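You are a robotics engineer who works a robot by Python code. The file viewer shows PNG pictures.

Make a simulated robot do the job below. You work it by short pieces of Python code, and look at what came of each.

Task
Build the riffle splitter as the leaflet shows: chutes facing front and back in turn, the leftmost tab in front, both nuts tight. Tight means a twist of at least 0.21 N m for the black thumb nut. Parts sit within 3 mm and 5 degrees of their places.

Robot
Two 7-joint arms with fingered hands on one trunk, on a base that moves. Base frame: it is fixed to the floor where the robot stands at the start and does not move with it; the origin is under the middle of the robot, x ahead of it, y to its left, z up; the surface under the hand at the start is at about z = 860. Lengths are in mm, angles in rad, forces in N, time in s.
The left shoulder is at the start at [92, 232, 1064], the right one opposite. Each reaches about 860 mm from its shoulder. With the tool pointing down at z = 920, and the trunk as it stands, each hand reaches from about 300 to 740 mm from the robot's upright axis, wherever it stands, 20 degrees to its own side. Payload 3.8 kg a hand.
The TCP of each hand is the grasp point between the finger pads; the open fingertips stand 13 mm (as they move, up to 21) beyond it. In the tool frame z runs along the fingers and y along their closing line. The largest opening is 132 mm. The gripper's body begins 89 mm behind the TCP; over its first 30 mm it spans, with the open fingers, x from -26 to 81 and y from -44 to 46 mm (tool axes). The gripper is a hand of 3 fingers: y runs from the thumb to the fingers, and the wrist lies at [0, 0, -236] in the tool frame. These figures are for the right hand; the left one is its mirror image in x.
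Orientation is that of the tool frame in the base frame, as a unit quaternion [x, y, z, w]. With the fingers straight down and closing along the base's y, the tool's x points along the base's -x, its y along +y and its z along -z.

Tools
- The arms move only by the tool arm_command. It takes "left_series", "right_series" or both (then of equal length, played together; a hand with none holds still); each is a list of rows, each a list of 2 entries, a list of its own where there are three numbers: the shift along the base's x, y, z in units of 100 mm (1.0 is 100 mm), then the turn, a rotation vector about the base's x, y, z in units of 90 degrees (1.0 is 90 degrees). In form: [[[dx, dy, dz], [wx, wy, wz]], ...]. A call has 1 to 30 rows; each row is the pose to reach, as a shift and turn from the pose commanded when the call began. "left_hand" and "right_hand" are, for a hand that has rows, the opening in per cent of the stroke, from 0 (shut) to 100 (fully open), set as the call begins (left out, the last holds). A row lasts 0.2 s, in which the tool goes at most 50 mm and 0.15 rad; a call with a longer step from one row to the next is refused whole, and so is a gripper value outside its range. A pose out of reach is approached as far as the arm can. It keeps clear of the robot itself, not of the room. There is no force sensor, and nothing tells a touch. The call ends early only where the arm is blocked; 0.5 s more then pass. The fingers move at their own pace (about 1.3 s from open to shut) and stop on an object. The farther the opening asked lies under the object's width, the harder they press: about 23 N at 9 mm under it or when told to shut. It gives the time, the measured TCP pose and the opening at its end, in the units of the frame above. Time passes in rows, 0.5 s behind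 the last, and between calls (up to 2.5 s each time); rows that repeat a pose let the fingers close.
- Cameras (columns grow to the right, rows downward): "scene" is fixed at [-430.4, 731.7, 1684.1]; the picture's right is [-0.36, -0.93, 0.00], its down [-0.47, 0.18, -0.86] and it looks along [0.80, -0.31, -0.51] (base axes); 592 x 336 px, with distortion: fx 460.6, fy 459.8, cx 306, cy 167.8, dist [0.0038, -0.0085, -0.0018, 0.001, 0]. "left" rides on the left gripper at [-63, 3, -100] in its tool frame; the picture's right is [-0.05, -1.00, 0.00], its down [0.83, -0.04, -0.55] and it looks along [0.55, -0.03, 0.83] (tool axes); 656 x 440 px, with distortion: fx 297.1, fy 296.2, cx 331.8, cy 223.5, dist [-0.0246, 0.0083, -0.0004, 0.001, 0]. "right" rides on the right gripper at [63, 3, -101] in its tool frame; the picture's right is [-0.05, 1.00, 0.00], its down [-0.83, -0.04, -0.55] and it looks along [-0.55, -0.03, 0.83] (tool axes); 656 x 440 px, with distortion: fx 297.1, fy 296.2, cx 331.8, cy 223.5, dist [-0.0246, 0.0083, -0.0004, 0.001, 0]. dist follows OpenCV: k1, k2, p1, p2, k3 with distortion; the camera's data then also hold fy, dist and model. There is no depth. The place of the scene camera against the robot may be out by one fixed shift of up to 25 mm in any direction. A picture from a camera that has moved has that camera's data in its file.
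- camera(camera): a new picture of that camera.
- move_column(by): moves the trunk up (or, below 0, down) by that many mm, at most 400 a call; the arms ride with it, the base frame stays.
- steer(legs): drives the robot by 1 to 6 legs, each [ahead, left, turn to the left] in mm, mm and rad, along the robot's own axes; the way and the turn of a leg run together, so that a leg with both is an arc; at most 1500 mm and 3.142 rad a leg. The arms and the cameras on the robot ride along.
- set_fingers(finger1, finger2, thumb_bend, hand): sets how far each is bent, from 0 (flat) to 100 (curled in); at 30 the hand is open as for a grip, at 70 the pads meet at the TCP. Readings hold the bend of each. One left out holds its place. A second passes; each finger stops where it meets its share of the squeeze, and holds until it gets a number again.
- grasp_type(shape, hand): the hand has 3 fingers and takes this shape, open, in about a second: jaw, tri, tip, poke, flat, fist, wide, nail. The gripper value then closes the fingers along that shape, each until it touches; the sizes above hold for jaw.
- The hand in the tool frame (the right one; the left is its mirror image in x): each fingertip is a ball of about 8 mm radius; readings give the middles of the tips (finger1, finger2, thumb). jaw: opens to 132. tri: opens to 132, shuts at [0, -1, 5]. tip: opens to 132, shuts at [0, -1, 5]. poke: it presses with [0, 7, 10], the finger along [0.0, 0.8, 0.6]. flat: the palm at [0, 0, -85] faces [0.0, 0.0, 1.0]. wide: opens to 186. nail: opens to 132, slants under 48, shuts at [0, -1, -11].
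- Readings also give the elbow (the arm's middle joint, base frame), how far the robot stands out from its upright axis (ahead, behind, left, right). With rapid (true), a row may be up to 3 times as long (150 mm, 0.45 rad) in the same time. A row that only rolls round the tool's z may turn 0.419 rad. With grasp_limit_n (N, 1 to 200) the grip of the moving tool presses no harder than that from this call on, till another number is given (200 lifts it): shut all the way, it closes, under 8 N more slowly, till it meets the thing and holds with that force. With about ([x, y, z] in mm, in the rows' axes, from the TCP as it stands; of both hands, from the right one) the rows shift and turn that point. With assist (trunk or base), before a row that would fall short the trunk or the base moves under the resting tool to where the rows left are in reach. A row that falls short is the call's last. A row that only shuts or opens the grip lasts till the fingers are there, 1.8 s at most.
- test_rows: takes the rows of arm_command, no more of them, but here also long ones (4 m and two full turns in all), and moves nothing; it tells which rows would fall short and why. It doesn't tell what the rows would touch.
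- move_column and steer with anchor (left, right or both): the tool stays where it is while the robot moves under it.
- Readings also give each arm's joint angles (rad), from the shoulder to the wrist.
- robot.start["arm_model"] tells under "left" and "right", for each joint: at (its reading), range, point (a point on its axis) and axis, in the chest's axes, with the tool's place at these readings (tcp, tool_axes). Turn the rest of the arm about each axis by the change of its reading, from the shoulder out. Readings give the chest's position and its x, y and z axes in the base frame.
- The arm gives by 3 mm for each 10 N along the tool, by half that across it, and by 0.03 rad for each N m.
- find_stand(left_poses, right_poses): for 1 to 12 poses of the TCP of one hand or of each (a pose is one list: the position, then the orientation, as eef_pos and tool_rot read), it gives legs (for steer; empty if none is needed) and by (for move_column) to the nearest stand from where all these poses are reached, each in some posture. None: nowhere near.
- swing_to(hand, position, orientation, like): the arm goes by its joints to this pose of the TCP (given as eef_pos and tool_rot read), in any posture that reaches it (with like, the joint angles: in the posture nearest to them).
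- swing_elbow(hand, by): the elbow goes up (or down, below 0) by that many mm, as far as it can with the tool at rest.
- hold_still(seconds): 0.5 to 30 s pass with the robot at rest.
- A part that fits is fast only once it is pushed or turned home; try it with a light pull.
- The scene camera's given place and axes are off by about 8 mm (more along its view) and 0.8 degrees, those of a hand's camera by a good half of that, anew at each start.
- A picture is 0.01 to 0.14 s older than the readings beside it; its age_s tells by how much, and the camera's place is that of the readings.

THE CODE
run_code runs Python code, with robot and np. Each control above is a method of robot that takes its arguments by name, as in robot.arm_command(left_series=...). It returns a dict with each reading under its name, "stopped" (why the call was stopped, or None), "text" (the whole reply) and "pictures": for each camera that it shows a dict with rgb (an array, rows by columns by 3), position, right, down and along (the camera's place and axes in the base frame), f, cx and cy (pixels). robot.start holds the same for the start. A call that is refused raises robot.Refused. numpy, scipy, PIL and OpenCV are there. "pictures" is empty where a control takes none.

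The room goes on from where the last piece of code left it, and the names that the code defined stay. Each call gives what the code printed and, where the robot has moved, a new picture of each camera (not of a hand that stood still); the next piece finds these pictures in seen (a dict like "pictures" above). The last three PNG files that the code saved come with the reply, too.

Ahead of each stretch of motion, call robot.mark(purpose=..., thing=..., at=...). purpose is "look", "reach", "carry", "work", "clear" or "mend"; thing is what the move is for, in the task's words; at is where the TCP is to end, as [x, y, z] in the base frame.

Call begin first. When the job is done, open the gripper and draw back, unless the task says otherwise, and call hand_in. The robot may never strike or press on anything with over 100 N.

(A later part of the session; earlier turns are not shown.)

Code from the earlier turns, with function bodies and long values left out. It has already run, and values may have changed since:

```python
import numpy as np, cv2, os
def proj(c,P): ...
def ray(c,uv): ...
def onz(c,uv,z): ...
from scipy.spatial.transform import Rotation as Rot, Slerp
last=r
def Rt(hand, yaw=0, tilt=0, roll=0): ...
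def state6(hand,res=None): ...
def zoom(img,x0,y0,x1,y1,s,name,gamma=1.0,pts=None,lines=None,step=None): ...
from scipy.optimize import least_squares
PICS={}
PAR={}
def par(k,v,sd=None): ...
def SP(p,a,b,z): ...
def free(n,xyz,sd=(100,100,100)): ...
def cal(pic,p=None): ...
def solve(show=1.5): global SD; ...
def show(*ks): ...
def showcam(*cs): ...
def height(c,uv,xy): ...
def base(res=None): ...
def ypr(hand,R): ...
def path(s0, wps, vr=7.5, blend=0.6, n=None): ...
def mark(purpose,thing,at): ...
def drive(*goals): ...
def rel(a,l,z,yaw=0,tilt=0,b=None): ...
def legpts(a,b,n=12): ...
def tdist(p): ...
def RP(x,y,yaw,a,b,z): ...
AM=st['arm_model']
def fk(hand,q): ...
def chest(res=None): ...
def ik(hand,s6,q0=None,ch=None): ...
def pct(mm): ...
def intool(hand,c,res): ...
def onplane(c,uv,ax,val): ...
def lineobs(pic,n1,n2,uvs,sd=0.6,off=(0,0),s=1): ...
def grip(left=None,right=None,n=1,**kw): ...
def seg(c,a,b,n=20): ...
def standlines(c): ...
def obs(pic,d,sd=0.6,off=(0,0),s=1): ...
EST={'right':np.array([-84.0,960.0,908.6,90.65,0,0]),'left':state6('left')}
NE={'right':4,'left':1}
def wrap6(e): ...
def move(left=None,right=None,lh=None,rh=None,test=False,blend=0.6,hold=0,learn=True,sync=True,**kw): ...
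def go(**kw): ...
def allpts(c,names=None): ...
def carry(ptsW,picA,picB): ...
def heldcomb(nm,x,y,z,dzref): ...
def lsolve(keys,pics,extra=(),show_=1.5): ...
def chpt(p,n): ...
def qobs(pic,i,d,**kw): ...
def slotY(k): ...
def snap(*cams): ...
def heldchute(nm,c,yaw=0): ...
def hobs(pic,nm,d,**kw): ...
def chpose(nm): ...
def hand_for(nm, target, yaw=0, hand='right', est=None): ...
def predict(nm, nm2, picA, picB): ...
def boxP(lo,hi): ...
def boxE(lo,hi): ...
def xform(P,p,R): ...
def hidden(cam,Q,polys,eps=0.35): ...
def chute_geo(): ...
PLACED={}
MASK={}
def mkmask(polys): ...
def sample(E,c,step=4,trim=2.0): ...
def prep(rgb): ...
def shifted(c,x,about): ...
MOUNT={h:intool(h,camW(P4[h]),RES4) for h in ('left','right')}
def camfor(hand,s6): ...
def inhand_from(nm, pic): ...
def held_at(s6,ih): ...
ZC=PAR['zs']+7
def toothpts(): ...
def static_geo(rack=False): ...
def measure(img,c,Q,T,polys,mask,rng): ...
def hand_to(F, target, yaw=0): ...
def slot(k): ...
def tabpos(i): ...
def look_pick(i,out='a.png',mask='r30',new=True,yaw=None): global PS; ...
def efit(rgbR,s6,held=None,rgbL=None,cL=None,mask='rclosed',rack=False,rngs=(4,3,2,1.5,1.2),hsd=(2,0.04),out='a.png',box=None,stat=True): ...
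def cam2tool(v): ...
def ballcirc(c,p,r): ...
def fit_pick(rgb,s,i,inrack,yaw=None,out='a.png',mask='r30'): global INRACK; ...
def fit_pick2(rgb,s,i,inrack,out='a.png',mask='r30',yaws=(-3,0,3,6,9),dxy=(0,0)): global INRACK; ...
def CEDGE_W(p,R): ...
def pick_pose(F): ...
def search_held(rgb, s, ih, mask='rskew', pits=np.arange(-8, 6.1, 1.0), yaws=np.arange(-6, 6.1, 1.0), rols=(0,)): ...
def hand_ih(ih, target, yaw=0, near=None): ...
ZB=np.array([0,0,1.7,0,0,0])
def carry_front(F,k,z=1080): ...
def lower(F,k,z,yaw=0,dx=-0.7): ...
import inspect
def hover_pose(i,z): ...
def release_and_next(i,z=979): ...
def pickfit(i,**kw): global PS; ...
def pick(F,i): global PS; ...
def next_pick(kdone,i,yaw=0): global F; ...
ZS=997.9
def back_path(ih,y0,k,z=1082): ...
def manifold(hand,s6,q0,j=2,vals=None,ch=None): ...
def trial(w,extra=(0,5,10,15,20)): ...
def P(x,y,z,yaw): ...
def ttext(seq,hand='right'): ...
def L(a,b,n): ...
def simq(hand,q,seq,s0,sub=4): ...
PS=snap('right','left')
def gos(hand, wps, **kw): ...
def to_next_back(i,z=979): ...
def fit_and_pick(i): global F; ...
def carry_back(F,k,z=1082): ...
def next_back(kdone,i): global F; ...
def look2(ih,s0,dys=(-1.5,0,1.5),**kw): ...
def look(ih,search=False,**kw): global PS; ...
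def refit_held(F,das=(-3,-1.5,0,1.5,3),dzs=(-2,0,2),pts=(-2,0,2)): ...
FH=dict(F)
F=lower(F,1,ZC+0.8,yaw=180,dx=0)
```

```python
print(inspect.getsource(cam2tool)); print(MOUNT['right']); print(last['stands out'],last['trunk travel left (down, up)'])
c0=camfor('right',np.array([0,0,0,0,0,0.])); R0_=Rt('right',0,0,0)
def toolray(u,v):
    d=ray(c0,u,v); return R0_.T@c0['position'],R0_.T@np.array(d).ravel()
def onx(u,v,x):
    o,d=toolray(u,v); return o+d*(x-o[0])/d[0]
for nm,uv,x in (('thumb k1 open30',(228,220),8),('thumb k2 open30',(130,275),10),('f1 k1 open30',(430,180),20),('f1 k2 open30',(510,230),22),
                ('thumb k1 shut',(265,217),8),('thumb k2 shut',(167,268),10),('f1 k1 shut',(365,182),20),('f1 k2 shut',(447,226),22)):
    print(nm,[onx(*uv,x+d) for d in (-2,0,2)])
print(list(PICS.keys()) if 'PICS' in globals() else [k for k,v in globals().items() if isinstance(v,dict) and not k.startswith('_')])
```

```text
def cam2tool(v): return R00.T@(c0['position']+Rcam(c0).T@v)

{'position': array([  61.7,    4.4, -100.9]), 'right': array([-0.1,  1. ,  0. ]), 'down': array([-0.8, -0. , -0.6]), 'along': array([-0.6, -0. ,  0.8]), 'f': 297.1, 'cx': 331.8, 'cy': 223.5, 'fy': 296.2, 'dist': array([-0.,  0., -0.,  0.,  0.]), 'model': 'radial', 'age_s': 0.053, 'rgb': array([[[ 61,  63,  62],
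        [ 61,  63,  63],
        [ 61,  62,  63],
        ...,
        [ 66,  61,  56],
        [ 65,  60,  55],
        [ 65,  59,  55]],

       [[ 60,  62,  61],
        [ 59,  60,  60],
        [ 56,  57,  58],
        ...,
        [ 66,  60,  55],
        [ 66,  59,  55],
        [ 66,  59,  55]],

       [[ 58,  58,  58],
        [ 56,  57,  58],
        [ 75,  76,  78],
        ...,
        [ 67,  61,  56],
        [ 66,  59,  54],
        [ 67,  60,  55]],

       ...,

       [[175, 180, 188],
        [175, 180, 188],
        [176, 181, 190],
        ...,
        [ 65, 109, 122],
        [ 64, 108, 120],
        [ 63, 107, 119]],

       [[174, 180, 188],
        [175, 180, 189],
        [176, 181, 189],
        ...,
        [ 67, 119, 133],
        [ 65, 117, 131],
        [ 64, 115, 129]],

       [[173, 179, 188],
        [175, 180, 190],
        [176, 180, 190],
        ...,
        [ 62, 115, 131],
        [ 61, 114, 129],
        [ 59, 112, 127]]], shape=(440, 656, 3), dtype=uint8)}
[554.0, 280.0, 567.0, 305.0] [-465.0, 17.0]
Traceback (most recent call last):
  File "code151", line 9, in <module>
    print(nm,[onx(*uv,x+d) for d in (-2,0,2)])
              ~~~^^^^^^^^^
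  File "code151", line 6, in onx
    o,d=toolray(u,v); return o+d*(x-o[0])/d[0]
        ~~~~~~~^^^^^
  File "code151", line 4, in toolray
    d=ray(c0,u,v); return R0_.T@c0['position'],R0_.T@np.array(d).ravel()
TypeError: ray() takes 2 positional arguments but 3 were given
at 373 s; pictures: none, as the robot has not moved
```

```python
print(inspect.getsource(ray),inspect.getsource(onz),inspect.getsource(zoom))
def toolray(u,v):
    d=ray(c0,(u,v)); return R0_.T@c0['position'],R0_.T@np.array(d).ravel()
for nm,uv,x in (('thumb k1 open30',(228,220),8),('thumb k2 open30',(130,275),10),('f1 k1 open30',(430,180),20),('f1 k2 open30',(510,230),22),
                ('thumb k1 shut',(265,217),8),('thumb k2 shut',(167,268),10),('f1 k1 shut',(365,182),20),('f1 k2 shut',(447,226),22)):
    print(nm,[onx(*uv,x+d) for d in (-2,0,2)])
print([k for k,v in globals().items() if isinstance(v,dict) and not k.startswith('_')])
```

```text
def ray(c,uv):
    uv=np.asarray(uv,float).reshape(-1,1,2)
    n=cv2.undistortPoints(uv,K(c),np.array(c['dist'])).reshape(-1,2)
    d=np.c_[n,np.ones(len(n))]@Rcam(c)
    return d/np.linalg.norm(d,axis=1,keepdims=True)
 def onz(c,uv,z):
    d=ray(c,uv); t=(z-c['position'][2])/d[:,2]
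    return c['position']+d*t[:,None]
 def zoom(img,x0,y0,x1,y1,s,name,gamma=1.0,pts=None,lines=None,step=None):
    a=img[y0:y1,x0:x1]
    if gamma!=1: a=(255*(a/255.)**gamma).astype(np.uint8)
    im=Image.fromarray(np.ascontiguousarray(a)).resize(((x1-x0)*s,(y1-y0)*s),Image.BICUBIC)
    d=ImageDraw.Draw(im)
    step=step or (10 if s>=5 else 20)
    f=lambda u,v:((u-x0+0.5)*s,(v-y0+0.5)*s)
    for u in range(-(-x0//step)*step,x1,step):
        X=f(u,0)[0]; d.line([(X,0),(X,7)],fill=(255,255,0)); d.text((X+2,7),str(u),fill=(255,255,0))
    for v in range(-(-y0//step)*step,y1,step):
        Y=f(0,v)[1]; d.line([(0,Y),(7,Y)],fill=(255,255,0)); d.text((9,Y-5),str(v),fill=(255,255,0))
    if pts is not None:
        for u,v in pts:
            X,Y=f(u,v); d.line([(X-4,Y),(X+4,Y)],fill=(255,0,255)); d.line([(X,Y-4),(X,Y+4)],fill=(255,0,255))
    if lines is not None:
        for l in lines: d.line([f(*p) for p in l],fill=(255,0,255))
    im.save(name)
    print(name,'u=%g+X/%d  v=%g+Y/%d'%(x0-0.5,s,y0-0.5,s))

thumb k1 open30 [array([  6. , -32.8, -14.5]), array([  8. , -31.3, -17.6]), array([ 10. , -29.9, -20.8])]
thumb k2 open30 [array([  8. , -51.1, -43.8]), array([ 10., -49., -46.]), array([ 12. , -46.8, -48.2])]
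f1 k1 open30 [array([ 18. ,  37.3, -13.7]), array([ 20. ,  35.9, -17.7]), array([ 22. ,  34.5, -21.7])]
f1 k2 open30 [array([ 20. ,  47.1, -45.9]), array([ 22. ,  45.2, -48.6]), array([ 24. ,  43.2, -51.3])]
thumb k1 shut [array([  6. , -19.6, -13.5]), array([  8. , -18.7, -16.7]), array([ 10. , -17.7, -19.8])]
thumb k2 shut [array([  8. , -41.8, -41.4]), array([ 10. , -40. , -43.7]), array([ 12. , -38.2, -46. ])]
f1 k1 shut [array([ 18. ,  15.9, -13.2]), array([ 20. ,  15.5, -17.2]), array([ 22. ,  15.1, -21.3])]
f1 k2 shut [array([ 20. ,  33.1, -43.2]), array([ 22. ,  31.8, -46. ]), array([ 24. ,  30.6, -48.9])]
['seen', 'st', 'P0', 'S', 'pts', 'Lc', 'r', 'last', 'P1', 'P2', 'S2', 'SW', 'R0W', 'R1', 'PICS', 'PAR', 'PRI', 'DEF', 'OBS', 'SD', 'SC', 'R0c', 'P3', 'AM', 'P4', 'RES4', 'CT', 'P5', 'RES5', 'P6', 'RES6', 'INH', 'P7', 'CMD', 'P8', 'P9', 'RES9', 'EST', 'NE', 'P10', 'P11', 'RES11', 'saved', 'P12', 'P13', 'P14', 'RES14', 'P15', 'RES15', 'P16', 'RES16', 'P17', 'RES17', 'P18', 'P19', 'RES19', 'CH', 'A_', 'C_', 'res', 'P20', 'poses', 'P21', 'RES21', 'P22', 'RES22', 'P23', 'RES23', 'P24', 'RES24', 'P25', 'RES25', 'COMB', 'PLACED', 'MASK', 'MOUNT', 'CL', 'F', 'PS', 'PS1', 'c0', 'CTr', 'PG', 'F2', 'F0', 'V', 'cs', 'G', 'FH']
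at 373 s; pictures: none, as the robot has not moved
```

```python
for k,v in PICS.items():
    try:
        c=cal(k); uv=proj(c,np.array([[375,566,900.]]))[0]; d=np.dot(np.array([375,566,900.])-c['position'],c['along'])
        if d>0 and 0<uv[0]<656 and 0<uv[1]<440: print(k,uv,d,c['position'])
    except Exception as ex: print(k,'ERR',ex); break
```

```text
s0 [428.4 161.4] 1552.061512358975 [-835.8 -151.5 1673.6]
r0 [402.6 236.9] 412.4942995044946 [ 369.2  300.2 1230.9]
r1 [193.9 373. ] 607.5410660794136 [-214.5  864.4 1232. ]
s2 [428.4 161.4] 1552.061512358975 [-835.8 -151.5 1673.6]
s3 [428.4 161.4] 1552.061512358975 [-835.8 -151.5 1673.6]
l6 [538.2 402.6] 714.4420914000395 [-181.9 1292.2 1243.7]
l13 [629.3 378.6] 518.4517347814384 [-184.5 1051.4 1172.4]
l17 [616.6 403.7] 448.1771309511996 [ -89.3 1019.6 1116.6]
l20 [629.6 354.7] 529.1053379362233 [-196.  1019.3 1208.4]
l21 [523.  336.8] 735.4879619335471 [-143.6 1279.2 1169.5]
l24 [522.5 337.7] 734.7600180109706 [-142.6 1278.8 1169.5]
at 373 s; pictures: none, as the robot has not moved
```

```python
zoom(PICS['r0'][1]['rgb'],290,90,500,350,5,'a.png',gamma=0.8)
sc=snap('scene')['scene']['rgb']
zoom(sc,385,125,495,205,10,'b.png',gamma=0.8)
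zoom(PS['right']['rgb'],470,0,656,130,6,'c.png')
```

```text
a.png u=289.5+X/5  v=89.5+Y/5
b.png u=384.5+X/10  v=124.5+Y/10
c.png u=469.5+X/6  v=-0.5+Y/6
at 373 s; pictures: a.png, b.png, c.png
```

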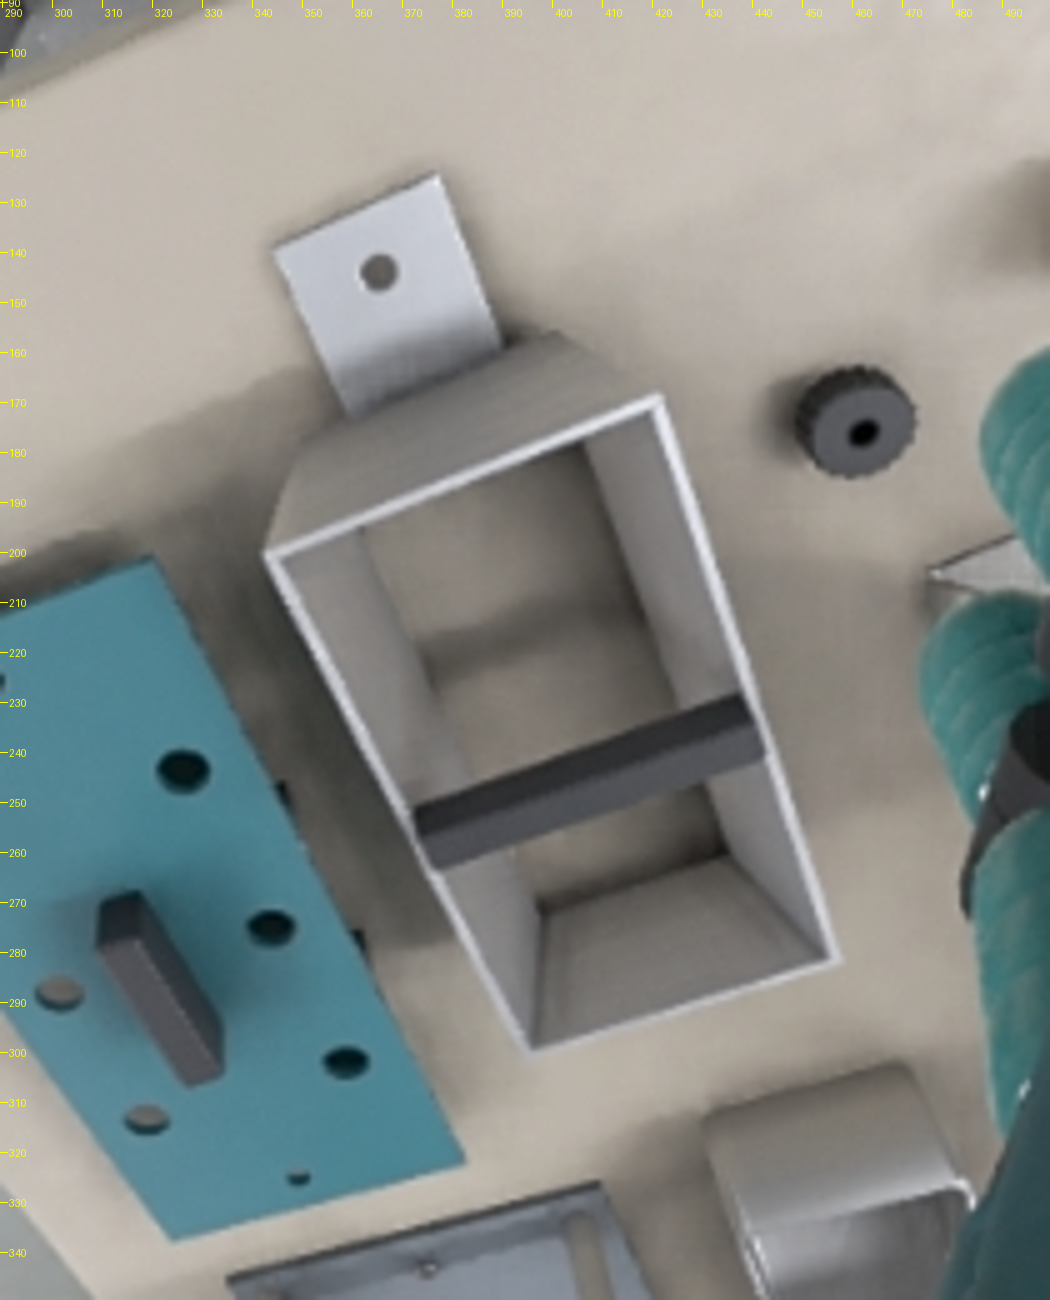

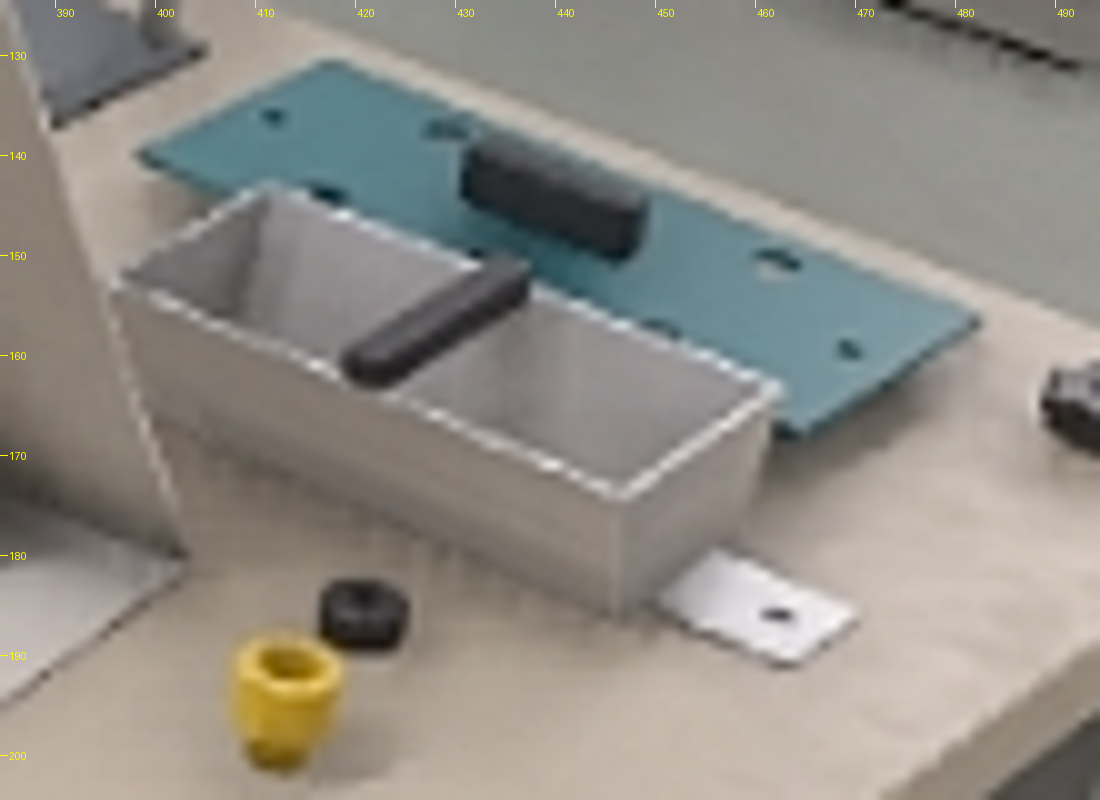

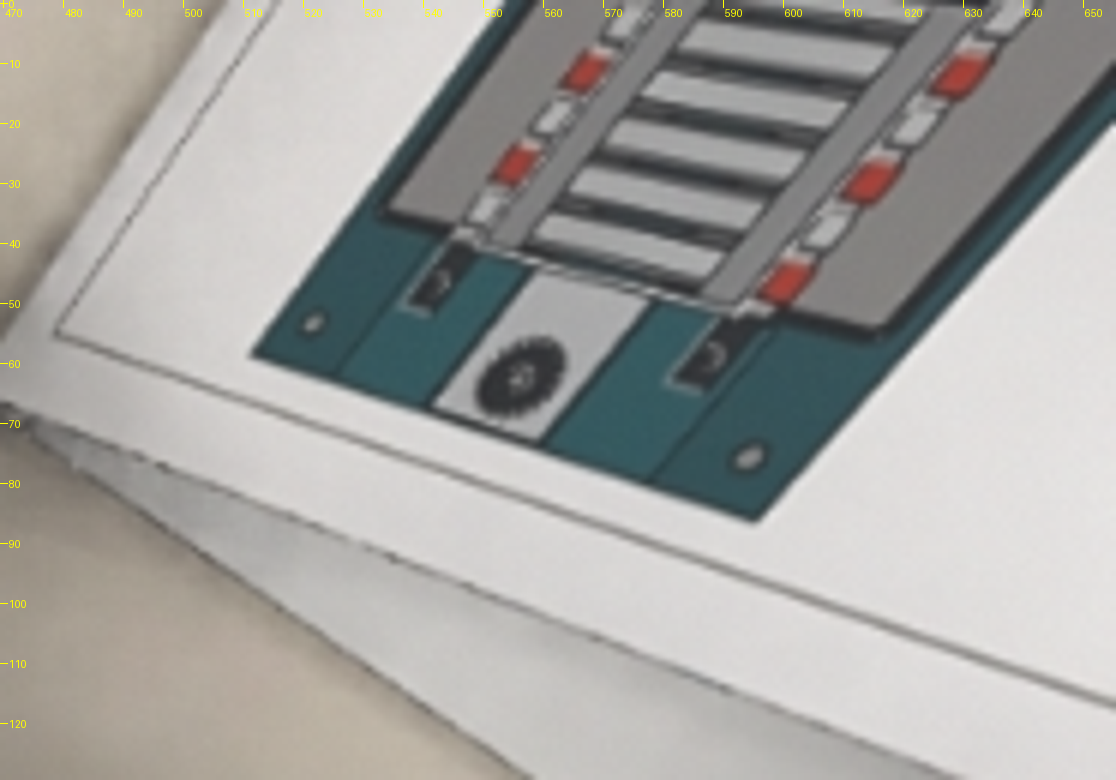

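```python
HP=dict(x=375,y=566,z=860.5,yaw=1.7,L=100,Wt=48,Wb=36,H=51,fw=20,fl=155,ft=2,hy=136.7,bw=6,bh=12,bl=46)
def hloc(h,name):
    # local frame: x across, y along, z up from the underside; signs sx,sy in the name
    k,sx,sy=name
    return np.array({'rim':[sx*h['Wt'],sy*h['L'],h['H']],'bot':[sx*h['Wb'],sy*h['L'],0],'fo':[sx*h['fw'],sy*h['fl'],h['ft']],'fi':[sx*h['fw'],sy*h['L'],h['ft']],
      'hole':[0,sy*h['hy'],h['ft']],'bt':[sx*h['bl'],sy*h['bw'],h['H']+h['bh']],'bb':[sx*h['bl'],sy*h['bw'],h['H']]}[k],float)
def hW(h,name): return np.array([h['x'],h['y'],h['z']])+Rot.from_euler('z',h['yaw'],degrees=True).apply(hloc(h,name))
za=lambda X,Y:(289.5+X/5,89.5+Y/5); zb=lambda X,Y:(384.5+X/10,124.5+Y/10)
HO=[('r0',('rim',1,-1),za(263,553)),('r0',('rim',-1,-1),za(661,393)),('r0',('rim',-1,1),za(842,962)),('r0',('rim',1,1),za(529,1052)),
('r0',('fo',1,-1),za(272,250)),('r0',('fo',-1,-1),za(438,173)),('r0',('fi',1,-1),za(350,418)),('r0',('fi',-1,-1),za(503,348)),('r0',('hole',0,-1),za(379,272)),
('r0',('bot',-1,-1),za(555,332)),('r0',('bot',1,-1),za(303,437)),('r0',('bt',1,-1),za(424,838)),('r0',('bt',-1,-1),za(755,721)),('r0',('bt',-1,1),za(765,755)),('r0',('bt',1,1),za(438,872)),('r0',('bb',1,-1),za(414,808)),('r0',('bb',-1,-1),za(742,693)),
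('s0',('rim',-1,1),zb(108,283)),('s0',('rim',1,1),zb(272,185)),('s0',('rim',1,-1),zb(783,386)),('s0',('rim',-1,-1),zb(620,498)),('s0',('bot',-1,-1),zb(620,620)),
('s0',('fo',-1,-1),zb(790,665)),('s0',('fo',1,-1),zb(860,612)),('s0',('fi',-1,-1),zb(657,600)),('s0',('fi',1,-1),zb(718,548)),('s0',('hole',0,-1),zb(778,614))]
CC={k:cal(k) for k in ('r0','s0')}
keys=[k for k in HP if k not in('z',)]
def hres(x):
    h=dict(HP); h.update(zip(keys,x)); o=[]
    for pic,nm,uv in HO: o+=list(proj(CC[pic],hW(h,nm)[None])[0]-uv+(x[-2:] if pic=='s0' else 0))
    return np.r_[o,(h['ft']-2)/0.7,(h['hy']-136.7)/1.0,x[-2:]/1.0]
s=least_squares(hres,[HP[k] for k in keys]+[0,0]); sg=np.sqrt(np.diag(np.linalg.inv(s.jac.T@s.jac)))*0.5
HP.update(zip(keys,s.x)); print({k:(round(HP[k],1),round(e,1)) for k,e in zip(keys,sg)},s.x[-2:]); print(np.round(s.fun,1))
print('nut2',onz(CC['r0'],za(863,431),873.4),onz(CC['s0'],np.array(zb(364,597))-s.x[-2:],873.4))
print({k:round(v,2) for k,v in PAR.items() if '_' not in k})
```

```text
{'x': (np.float64(373.9), np.float64(0.2)), 'y': (np.float64(569.3), np.float64(0.5)), 'yaw': (np.float64(2.1), np.float64(0.1)), 'L': (np.float64(100.6), np.float64(0.4)), 'Wt': (np.float64(49.5), np.float64(0.3)), 'Wb': (np.float64(35.7), np.float64(0.5)), 'H': (np.float64(52.9), np.float64(0.7)), 'fw': (np.float64(22.1), np.float64(0.3)), 'fl': (np.float64(152.3), np.float64(0.6)), 'ft': (np.float64(1.9), np.float64(0.3)), 'hy': (np.float64(136.1), np.float64(0.4)), 'bw': (np.float64(6.9), np.float64(0.4)), 'bh': (np.float64(10.4), np.float64(0.7)), 'bl': (np.float64(45.6), np.float64(0.3))} [0.3 0. ]
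[ 0.2 -0.4 -0.7 -0.7  0.1 -1.1 -0.4  0.6  0.1 -0.1 -0.2  0.1  0.2  0.3  0.7  1.  -0.2 -0.6  0.  -0.5  0.2 -0.1 -0.7 -0.2 -0.2 -0.3  0.3  0.6  0.1
 -0.1  0.4  0.9 -0.1  0.7 -0.5 -0.3 -0.2  0.1  0.3  0.1  0.6 -0.   0.3  0.1  0.1 -0.2  0.  -0.2 -1.1  0.  -0.1  0.2  0.2  0.3 -0.2 -0.6  0.3  0. ]
nut2 [[275.9 520.8 873.4]] [[274.6 521.7 873.4]]
{'cx': np.float64(-139.01), 'cy': np.float64(958.86), 'cyaw': np.float64(0.0), 'A': np.float64(101.52), 'B': np.float64(154.47), 'zbase': np.float64(865.59), 'zbolt': np.float64(868.76), 'bi': np.float64(101.39), 'at': np.float64(63.67), 'zs': np.float64(989.41), 'bo': np.float64(154.85), 'ak': np.float64(23.66), 'zk': np.float64(1012.56), 'bs': np.float64(136.25), 'zst': np.float64(1030.34), 'ap': np.float64(52.0), 'bp': np.float64(114.19), 'zp': np.float64(1003.24), 'ar': np.float64(13.04), 'zr': np.float64(868.44), 'zt': np.float64(860.4), 'tBR.0': np.float64(635.29), 'tBR.1': np.float64(359.04), 'tBR.2': np.float64(860.39), 'nut2.0': np.float64(275.92), 'nut2.1': np.float64(520.98), 'nut2.2': np.float64(873.56), 'hopH.0': np.float64(379.14), 'hopH.1': np.float64(433.54), 'hopH.2': np.float64(863.5), 'star2.0': np.float64(561.39), 'star2.1': np.float64(423.89), 'star2.2': np.float64(881.64), 'hopBR.0': np.float64(426.26), 'hopBR.1': np.float64(471.2), 'hopBR.2': np.float64(913.29), 'hopFR.0': np.float64(328.3), 'hopFR.1': np.float64(468.06), 'hopFR.2': np.float64(914.78), 'hopBL.0': np.float64(417.33), 'hopBL.1': np.float64(668.48), 'hopBL.2': np.float64(914.44), 'hopFL.0': np.float64(322.43), 'hopFL.1': np.float64(665.75), 'hopFL.2': np.float64(915.59), 'pl': np.float64(97.78), 'pw': np.float64(38.58), 'zpan': np.float64(914.07), 'Ax': np.float64(336.62), 'Ay': np.float64(888.26), 'Bx': np.float64(490.32), 'By': np.float64(1471.34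), 'Ayaw': np.float64(0.0), 'Byaw': np.float64(-0.04), 'gFR.0': np.float64(419.6), 'gFR.1': np.float64(812.59), 'gFR.2': np.float64(999.21), 'gFL.0': np.float64(419.04), 'gFL.1': np.float64(1102.73), 'gFL.2': np.float64(999.38), 'gBR.0': np.float64(578.28), 'gBR.1': np.float64(812.92), 'gBR.2': np.float64(999.01), 'tBL.0': np.float64(638.81), 'tBL.1': np.float64(1552.84), 'tBL.2': np.float64(860.4), 'ring1.0': np.float64(355.31), 'ring1.1': np.float64(1045.96), 'ring1.2': np.float64(874.99), 'postL.0': np.float64(500.2), 'postL.1': np.float64(1081.2), 'postL.2': np.float64(1066.42), 'postR.0': np.float64(499.35), 'postR.1': np.float64(833.83), 'postR.2': np.float64(1066.79), 'ring3.0': np.float64(263.79), 'ring3.1': np.float64(1473.54), 'ring3.2': np.float64(875.87), 'cap3.0': np.float64(251.2), 'cap3.1': np.float64(1395.26), 'cap3.2': np.float64(895.06), 'ring2.0': np.float64(209.79), 'ring2.1': np.float64(1063.53), 'ring2.2': np.float64(870.16), 'hrx': np.float64(-181.95), 'hry': np.float64(639.59), 'hrz': np.float64(1120.47), 'hryaw': np.float64(-0.0), 'hrrx': np.float64(0.01), 'hrry': np.float64(0.01), 'hlx': np.float64(-176.44), 'hly': np.float64(1230.96), 'hlz': np.float64(1156.94), 'hlyaw': np.float64(0.01), 'hlrx': np.float64(0.01), 'hlry': np.float64(-0.0), 'Cx': np.float64(-84.24), 'Cy': np.float64(956.9), 'Cyaw': np.float64(0.0), 'Cz': np.float64(919.78), 'cap4.0': np.float64(-29.06), 'cap4.1': np.float64(748.57), 'cap4.2': np.float64(895.48), 'cap5.0': np.float64(-11.54), 'cap5.1': np.float64(650.52), 'cap5.2': np.float64(895.75), 'cap6.0': np.float64(56.04), 'cap6.1': np.float64(520.73), 'cap6.2': np.float64(897.08), 'Dx': np.float64(-193.7), 'Dy': np.float64(959.13), 'Dyaw': np.float64(0.0), 'Dz': np.float64(919.98), 'zc': np.float64(883.34), 'cw': np.float64(6.81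), 'cl': np.float64(123.93), 'tp': np.float64(16.01), 'th': np.float64(9.39), 'K1x': np.float64(-88.5), 'K1y': np.float64(1318.38), 'K1yaw': np.float64(-0.0), 'K2x': np.float64(-138.41), 'K2y': np.float64(1318.61), 'K2yaw': np.float64(-0.0), 'nut1.0': np.float64(-190.87), 'nut1.1': np.float64(1410.69), 'nut1.2': np.float64(873.91), 'H1x': np.float64(-84.78), 'H1y': np.float64(959.22), 'H1z': np.float64(1018.84), 'H1yaw': np.float64(-0.0), 'H1rx': np.float64(-0.0), 'H1ry': np.float64(-0.04), 'H2x': np.float64(-191.47), 'H2y': np.float64(957.91), 'H2z': np.float64(1018.73), 'H2yaw': np.float64(-0.01), 'H2rx': np.float64(-0.01), 'H2ry': np.float64(-0.04), 'zrail': np.float64(932.88), 'q0x': np.float64(-189.58), 'q0y': np.float64(398.21), 'q0yaw': np.float64(-0.0), 'q1x': np.float64(-189.55), 'q1y': np.float64(429.21), 'q1yaw': np.float64(-0.0), 'q2x': np.float64(-189.5), 'q2y': np.float64(460.03), 'q2yaw': np.float64(-0.0), 'q3x': np.float64(-189.56), 'q3y': np.float64(490.75), 'q3yaw': np.float64(-0.0), 'q4x': np.float64(-189.38), 'q4y': np.float64(521.76), 'q4yaw': np.float64(-0.0), 'q5x': np.float64(-189.28), 'q5y': np.float64(553.11), 'q5yaw': np.float64(-0.0), 'q6x': np.float64(-189.22), 'q6y': np.float64(584.39), 'q6yaw': np.float64(-0.0), 'q7x': np.float64(-189.3), 'q7y': np.float64(615.5), 'q7yaw': np.float64(-0.0), 'q8x': np.float64(-189.13), 'q8y': np.float64(646.77), 'q8yaw': np.float64(-0.0), 'q9x': np.float64(-188.62), 'q9y': np.float64(676.84), 'q9yaw': np.float64(-0.0), 'q10x': np.float64(-188.74), 'q10y': np.float64(708.21), 'q10yaw': np.float64(-0.01), 'q11x': np.float64(-188.7), 'q11y': np.float64(739.22), 'q11yaw': np.float64(-0.01), 'U0x': np.float64(-146.82), 'U0y': np.float64(1066.81), 'U0z': np.float64(1086.06), 'U0yaw': np.float64(0.31), 'U0pit': np.float64(-0.03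), 'U0rol': np.float64(0.09), 'U1x': np.float64(-142.68), 'U1y': np.float64(1047.52), 'U1z': np.float64(1081.01), 'U1yaw': np.float64(0.01), 'U1pit': np.float64(-0.0), 'U1rol': np.float64(-0.01)}
at 373 s; pictures: none, as the robot has not moved
```

```python
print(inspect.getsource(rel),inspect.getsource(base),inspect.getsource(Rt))
def asnow(s6,b):
    # a pose in W, with the base at b, as the same pose against the base as it stands now
    n=base(); d=Rot.from_euler('z',-b[2],degrees=True).apply([s6[0]-b[0],s6[1]-b[1],0]); p=Rot.from_euler('z',n[2],degrees=True).apply(d)
    return np.r_[n[0]+p[0],n[1]+p[1],s6[2],s6[3]-b[2]+n[2],s6[4],s6[5]]
B1=(330,20,90)
for hand,seq in (('right',[[370,440,1080,147,0,0],[276,521,1000,147,0,0],[276,521,875,147,0,0]]),('left',[[30,400,1090,2,0,0],[374,569,1080,2,0,0],[374,569,925,2,0,0],[374,540,1060,2,0,0],[200,420,1120,-88,0,0]])):
    s0=EST[hand].copy(); q=last[hand+'_joint angles']; rg=np.array(AM[hand]['range'])
    for s in seq:
        t=asnow(s,B1); Q=simq(hand,q,L(s0,t,12),s0,sub=1); q=Q[-1]; s0=t
        cp,cR=chest(); el=cp+cR@fk(hand,q)[2][3]
        print(hand,s,np.round(q,2).tolist(),'margin %.2f'%np.minimum(Q-rg[:,0],rg[:,1]-Q).min(),'elbow rel',el-np.r_[base()[:2],0])
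print(chest())
# leaflet 2 from the scene and right pictures
zoom(sc,270,80,420,220,7,'a.png')
```

```text
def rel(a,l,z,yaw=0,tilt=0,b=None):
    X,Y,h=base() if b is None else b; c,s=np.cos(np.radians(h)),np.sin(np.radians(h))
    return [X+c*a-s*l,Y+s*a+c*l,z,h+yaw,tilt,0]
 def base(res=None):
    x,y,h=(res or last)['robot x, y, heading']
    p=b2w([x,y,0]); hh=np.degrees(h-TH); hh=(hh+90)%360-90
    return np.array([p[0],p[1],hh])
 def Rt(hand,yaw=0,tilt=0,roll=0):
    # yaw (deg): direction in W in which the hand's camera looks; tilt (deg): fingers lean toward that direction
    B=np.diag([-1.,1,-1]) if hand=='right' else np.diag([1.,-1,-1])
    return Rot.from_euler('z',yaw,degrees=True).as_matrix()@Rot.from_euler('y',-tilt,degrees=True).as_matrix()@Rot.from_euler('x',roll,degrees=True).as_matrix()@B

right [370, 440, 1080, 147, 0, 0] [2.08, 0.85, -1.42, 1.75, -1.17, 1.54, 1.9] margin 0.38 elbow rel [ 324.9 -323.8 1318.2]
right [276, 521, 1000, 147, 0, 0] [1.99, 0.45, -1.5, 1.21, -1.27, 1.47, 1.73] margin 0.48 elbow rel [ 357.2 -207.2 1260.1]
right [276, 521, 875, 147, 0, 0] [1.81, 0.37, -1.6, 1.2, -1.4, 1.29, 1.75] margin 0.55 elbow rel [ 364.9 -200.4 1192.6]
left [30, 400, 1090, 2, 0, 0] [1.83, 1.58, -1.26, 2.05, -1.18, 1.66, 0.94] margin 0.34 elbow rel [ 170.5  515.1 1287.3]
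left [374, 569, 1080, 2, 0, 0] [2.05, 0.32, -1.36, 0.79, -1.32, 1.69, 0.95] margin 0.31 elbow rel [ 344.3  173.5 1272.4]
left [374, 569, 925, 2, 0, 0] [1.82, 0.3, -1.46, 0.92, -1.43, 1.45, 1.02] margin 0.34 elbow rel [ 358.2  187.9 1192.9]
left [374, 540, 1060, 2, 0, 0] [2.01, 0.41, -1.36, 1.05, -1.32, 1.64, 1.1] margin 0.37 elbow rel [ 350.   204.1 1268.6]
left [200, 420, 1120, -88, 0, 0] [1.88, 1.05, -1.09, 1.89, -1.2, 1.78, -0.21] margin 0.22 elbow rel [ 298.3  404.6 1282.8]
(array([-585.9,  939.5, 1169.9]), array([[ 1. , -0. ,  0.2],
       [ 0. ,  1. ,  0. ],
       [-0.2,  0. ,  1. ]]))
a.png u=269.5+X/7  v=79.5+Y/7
at 373 s; pictures: a.png
```

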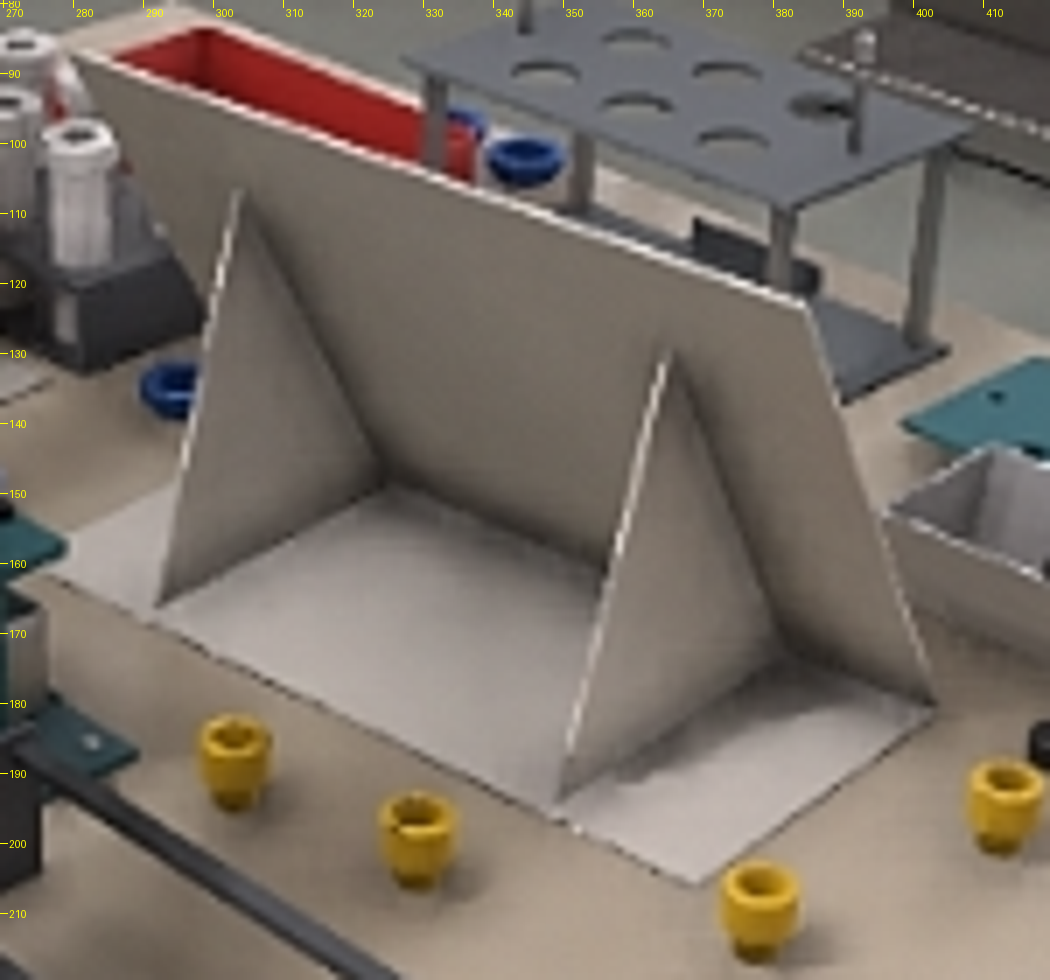

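```python
zc=lambda X,Y:(269.5+X/7,79.5+Y/7)
b1=onz(CC['s0'],zc(937,710),861.5)[0]; b2=onz(CC['s0'],zc(697,885),861.5)[0]; print('bottom corners',b1,b2, onz(CC['r0'],za(927,574),862))
# top corner: in the upright plane through b1 and b2
n=np.cross(b2-b1,[0,0,1]); d=ray(CC['s0'],zc(806,303))[0]; o=CC['s0']['position']; print('top corner',o+d*np.dot(b1-o,n)/np.dot(d,n))
```

```text
bottom corners [265.6 581.7 861.5] [ 74.4 564.2 861.5] [[263.4 581.  862. ]]
top corner [ 117.2  568.1 1123.9]
at 373 s; pictures: none, as the robot has not moved
```

```python
PLACED[1]=(np.r_[slot(1),ZS],Rot.from_euler('z',180,degrees=True).as_matrix())
EST['right']=(EST['right']+F['hand'])/2
mark('clear','chute',EST['right'][:3]+[0,0,35])
grip(right=pct(30))
e=EST['right'].copy()
mark('reach','thumb nut at the right end of the table',[276,521,875])
wr=[([e[0],e[1],e[2]+20,e[3],e[4],e[5]],12),([e[0]-5,e[1]-10,1078,e[3]-12,0,0],35,8.2),(rel(420,-40,1090,57),45,8.3)]
wl=[(rel(370,300,1090,-88),30)]
Q=simq('right',last['right_joint angles'],path(e,wr),e,sub=1); print(Q[-1])
move(right=wr,left=wl,lh=pct(36),learn=False)
PS=snap('right','left')
```

```text
right [ -90.  1032.6 1027.6  300.4   -4.7   -0.4] open 31.5 [[12.2, 20.4, 4.9], [-12.5, 23.7, 5.4], [-0.3, -24.6, 4.3]] None t 373.7
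[ 2.2  0.9 -1.5  1.7 -1.1  1.5  1.9]
left 33 rows est [-215.4 1240.9 1090.   -87.5    0.     0. ] reading off [ 1.6 -0.6 -0.7 -0.5  0.1 -0. ] open 35.9 t 381.1
right 33 rows est [-162.4  901.3 1090.    57.5    0.     0. ] reading off [-0.6 -1.7  1.1 -0.4  0.  -0.3] open 32.3 t 381.1
at 381 s; pictures: scene, right, left
```

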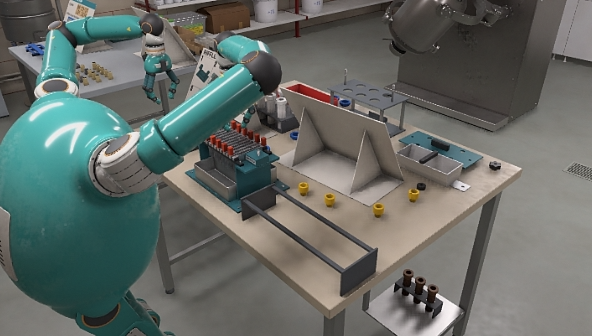

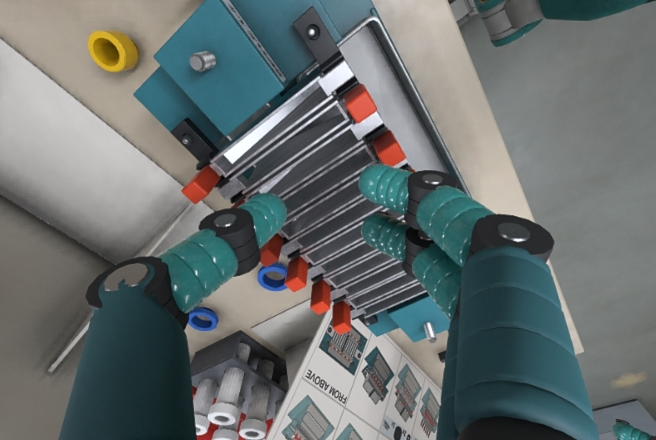

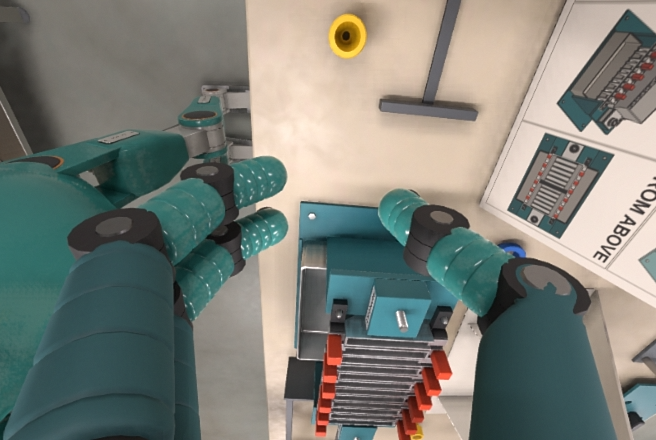

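```python
PK=dict(PS); SK={h:state6(h) for h in ('left','right')}
best=None
import io,contextlib
for dx in (-2,0,2):
  for dy in (-3,-1.5,0,1.5):
    s=state6('right')-ZB+[dx,dy,0,0,0,0]
    with contextlib.redirect_stdout(io.StringIO()): G=efit(PK['right']['rgb'],s,None,mask='r30',out=None)
    SPo,SE=static_geo(False); Qs,Ts,_=sample(SE,G['cam']); ok,uv,nr,w=measure(prep(PK['right']['rgb']),G['cam'],Qs,Ts,list(SPo),MASK['r30'],1.5)
    e=((proj(G['cam'],Qs)-uv)*nr).sum(1); sc=(w*np.exp(-e**2/0.8))[ok].sum()
    if best is None or sc>best[0]: best=(sc,s)
G=efit(PK['right']['rgb'],best[1],None,mask='r30',box=(120,0,480,360)); print(best[0],G['hand'])
GK=G
circ=lambda c,r,n=24:np.array([[c[0]+r*np.cos(a),c[1]+r*np.sin(a),c[2]] for a in np.linspace(0,2*np.pi,n+1)])
sR=np.array([PAR['cx'],PAR['cy']-PAR['bs'],0]); sL=np.array([PAR['cx'],PAR['cy']+PAR['bs'],0])
zoom(PK['right']['rgb'],170,35,240,90,14,'b.png',lines=[proj(G['cam'],circ(sR+[0,0,z],4)) for z in (PAR['zk'],PAR['zst'])])
zoom(PK['left']['rgb'],300,270,470,440,6,'c.png',gamma=0.8)
```

```text
fit: hand off [ 2.5 -0.   1.2] [-0.1  0.3  0.3] sd [0.1 0.1 0.1] | n,med [(873, 0.34)]
677.0428786439419 [-162.5  898.1 1090.6   57.5   -0.2   -0.1]
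b.png u=169.5+X/14  v=34.5+Y/14
c.png u=299.5+X/6  v=269.5+Y/6
at 381 s; pictures: a.png, b.png, c.png
```

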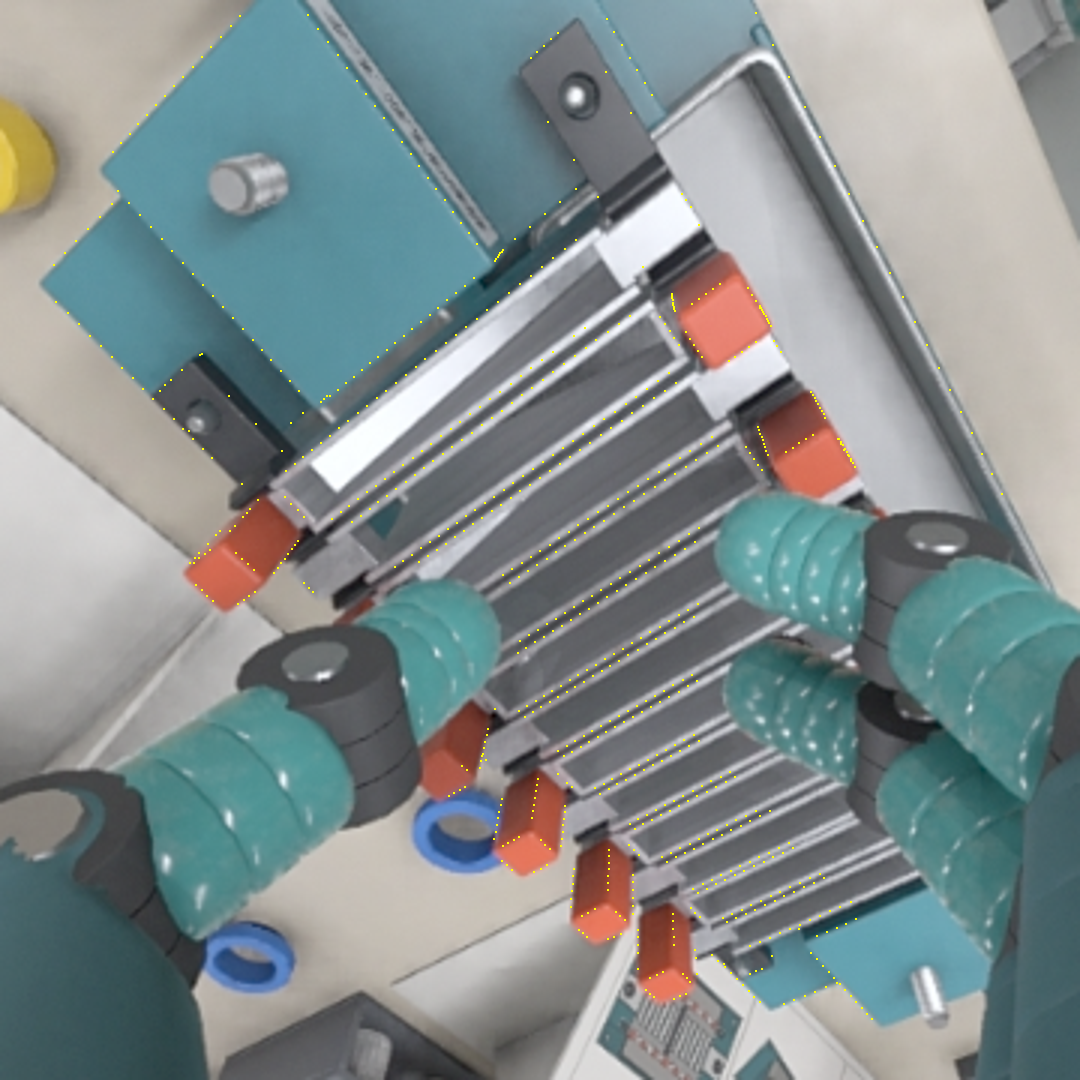

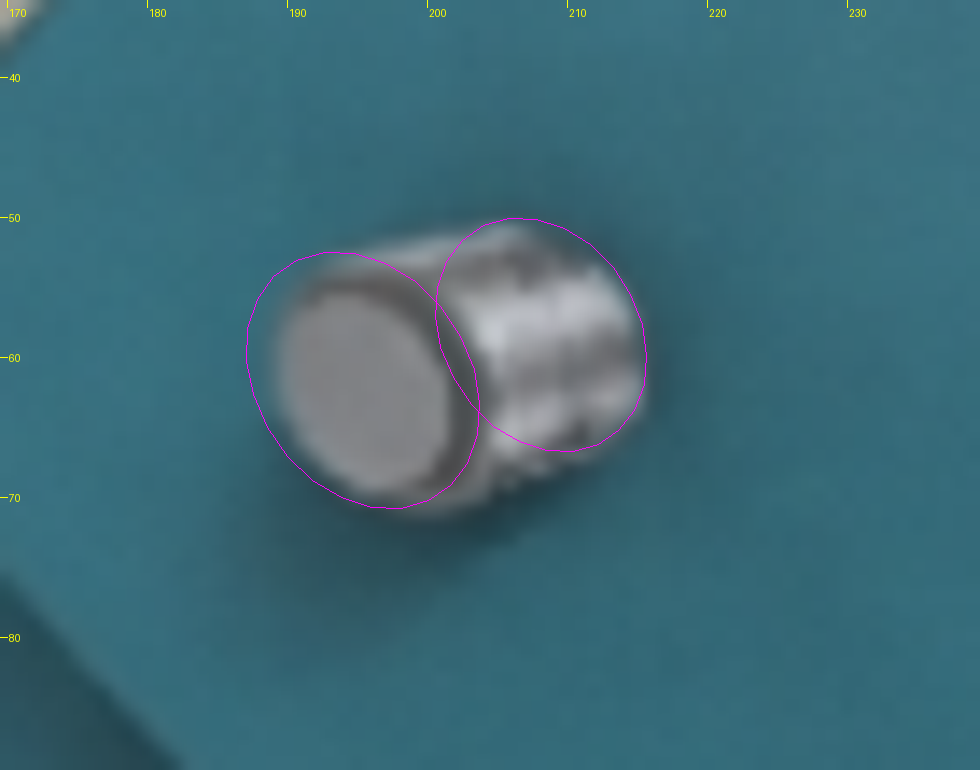

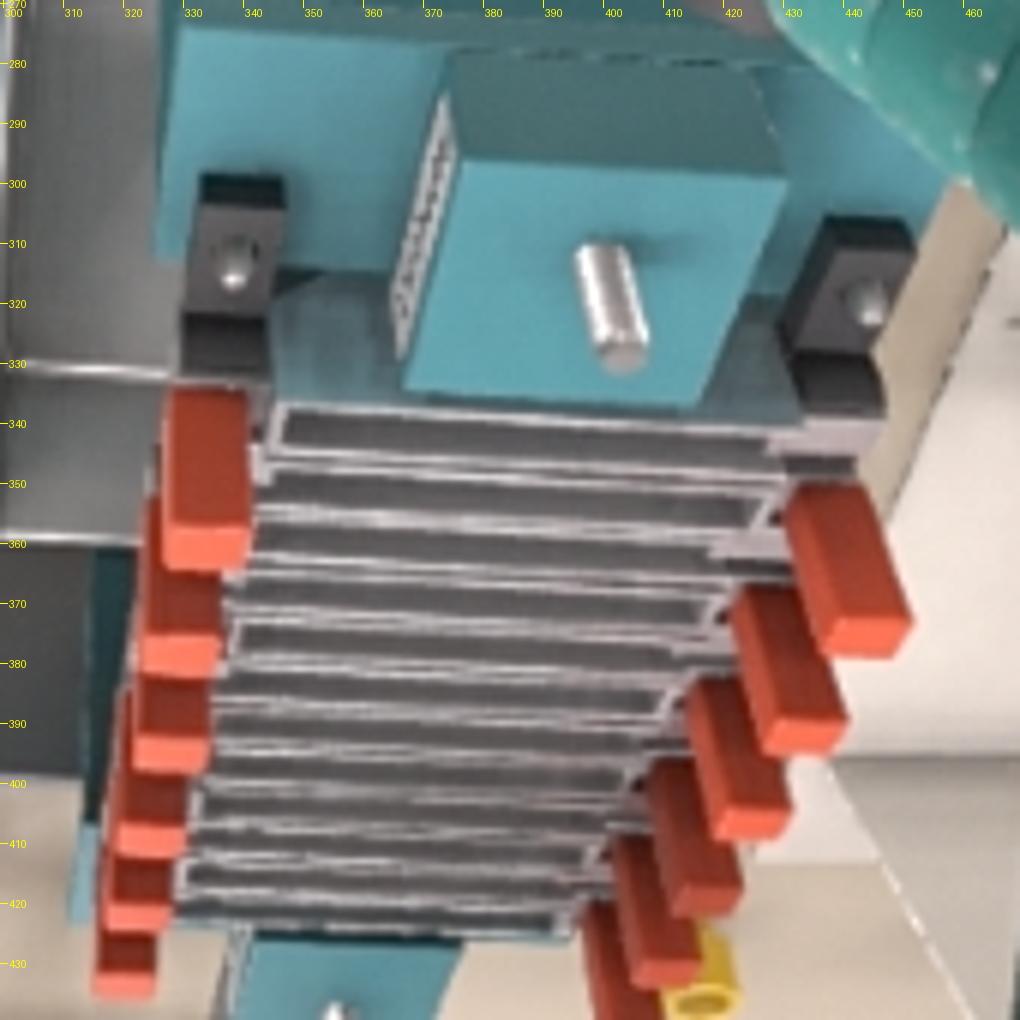

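```python
mark('reach','thumb nut at the right end of the table',[276,521,875])
r=drive((-660,330,0),(-290,-15,90),(330,20,90))
for h in ('left','right'): EST[h]=state6(h); NE[h]=1; print(h,EST[h])
PS=snap('right','left','scene')
```

```text
base [328.9  21.5  90.1] stopped None cut short: leg 2 t 397.8
left [  32.3  389.5 1090.     1.4    0.1   -0.1]
right [ 376.6  438.6 1091.9  146.7    0.    -0.3]
at 398 s; pictures: scene, right, left
```

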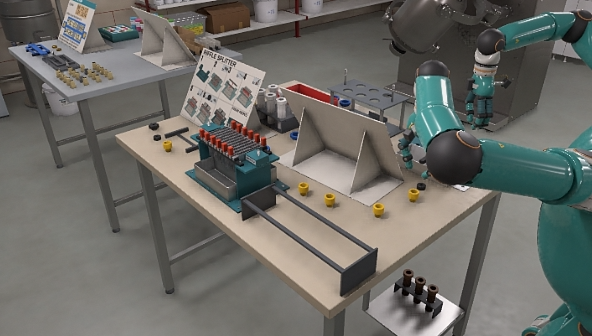

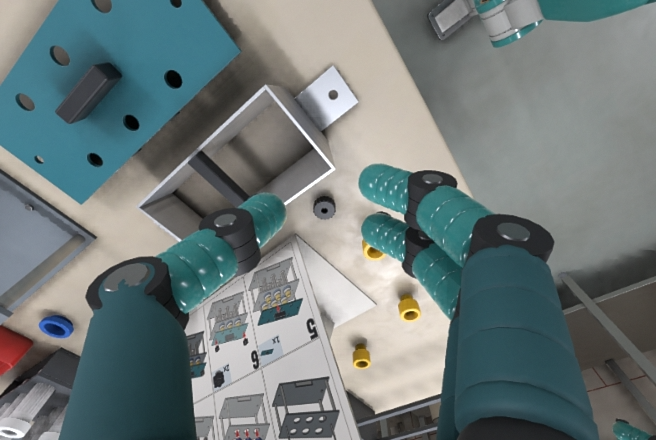

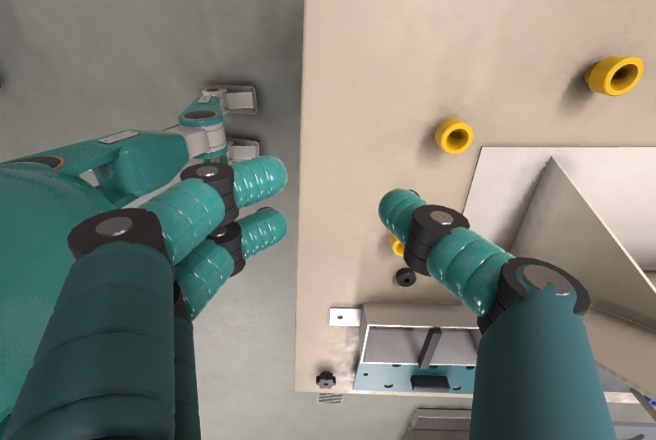

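```python
PA=dict(PS); SA={h:state6(h) for h in ('left','right')}
CA={h:camfor(h,SA[h]-(ZB if h=='right' else 0)) for h in SA}
def hoplines(h):
    P=lambda *n:hW(h,n)
    Ls=[[P('rim',1,1),P('rim',1,-1),P('rim',-1,-1),P('rim',-1,1),P('rim',1,1)],[P('bt',1,1),P('bt',1,-1),P('bt',-1,-1),P('bt',-1,1),P('bt',1,1)]]
    for sy in (-1,1):
        Ls+=[[P('fi',1,sy),P('fo',1,sy),P('fo',-1,sy),P('fi',-1,sy)],circ(P('hole',0,sy),4.75,12),[P('rim',1,sy),P('bot',1,sy),P('bot',-1,sy),P('rim',-1,sy)]]
    return [np.array(l) for l in Ls]
N2=np.array([275.9,520.9,873.5])
zoom(PA['right']['rgb'],130,55,370,245,5,'a.png',gamma=0.8,lines=[proj(CA['right'],l) for l in hoplines(HP)+[circ(N2,13.25)]])
zoom(PA['left']['rgb'],320,255,490,380,6,'b.png',gamma=0.8,lines=[proj(CA['left'],l) for l in hoplines(HP)+[circ(N2,13.25)]])
zoom(PA['right']['rgb'],305,190,345,226,20,'c.png',gamma=0.6)
```

```text
a.png u=129.5+X/5  v=54.5+Y/5
b.png u=319.5+X/6  v=254.5+Y/6
c.png u=304.5+X/20  v=189.5+Y/20
at 398 s; pictures: a.png, b.png, c.png
```

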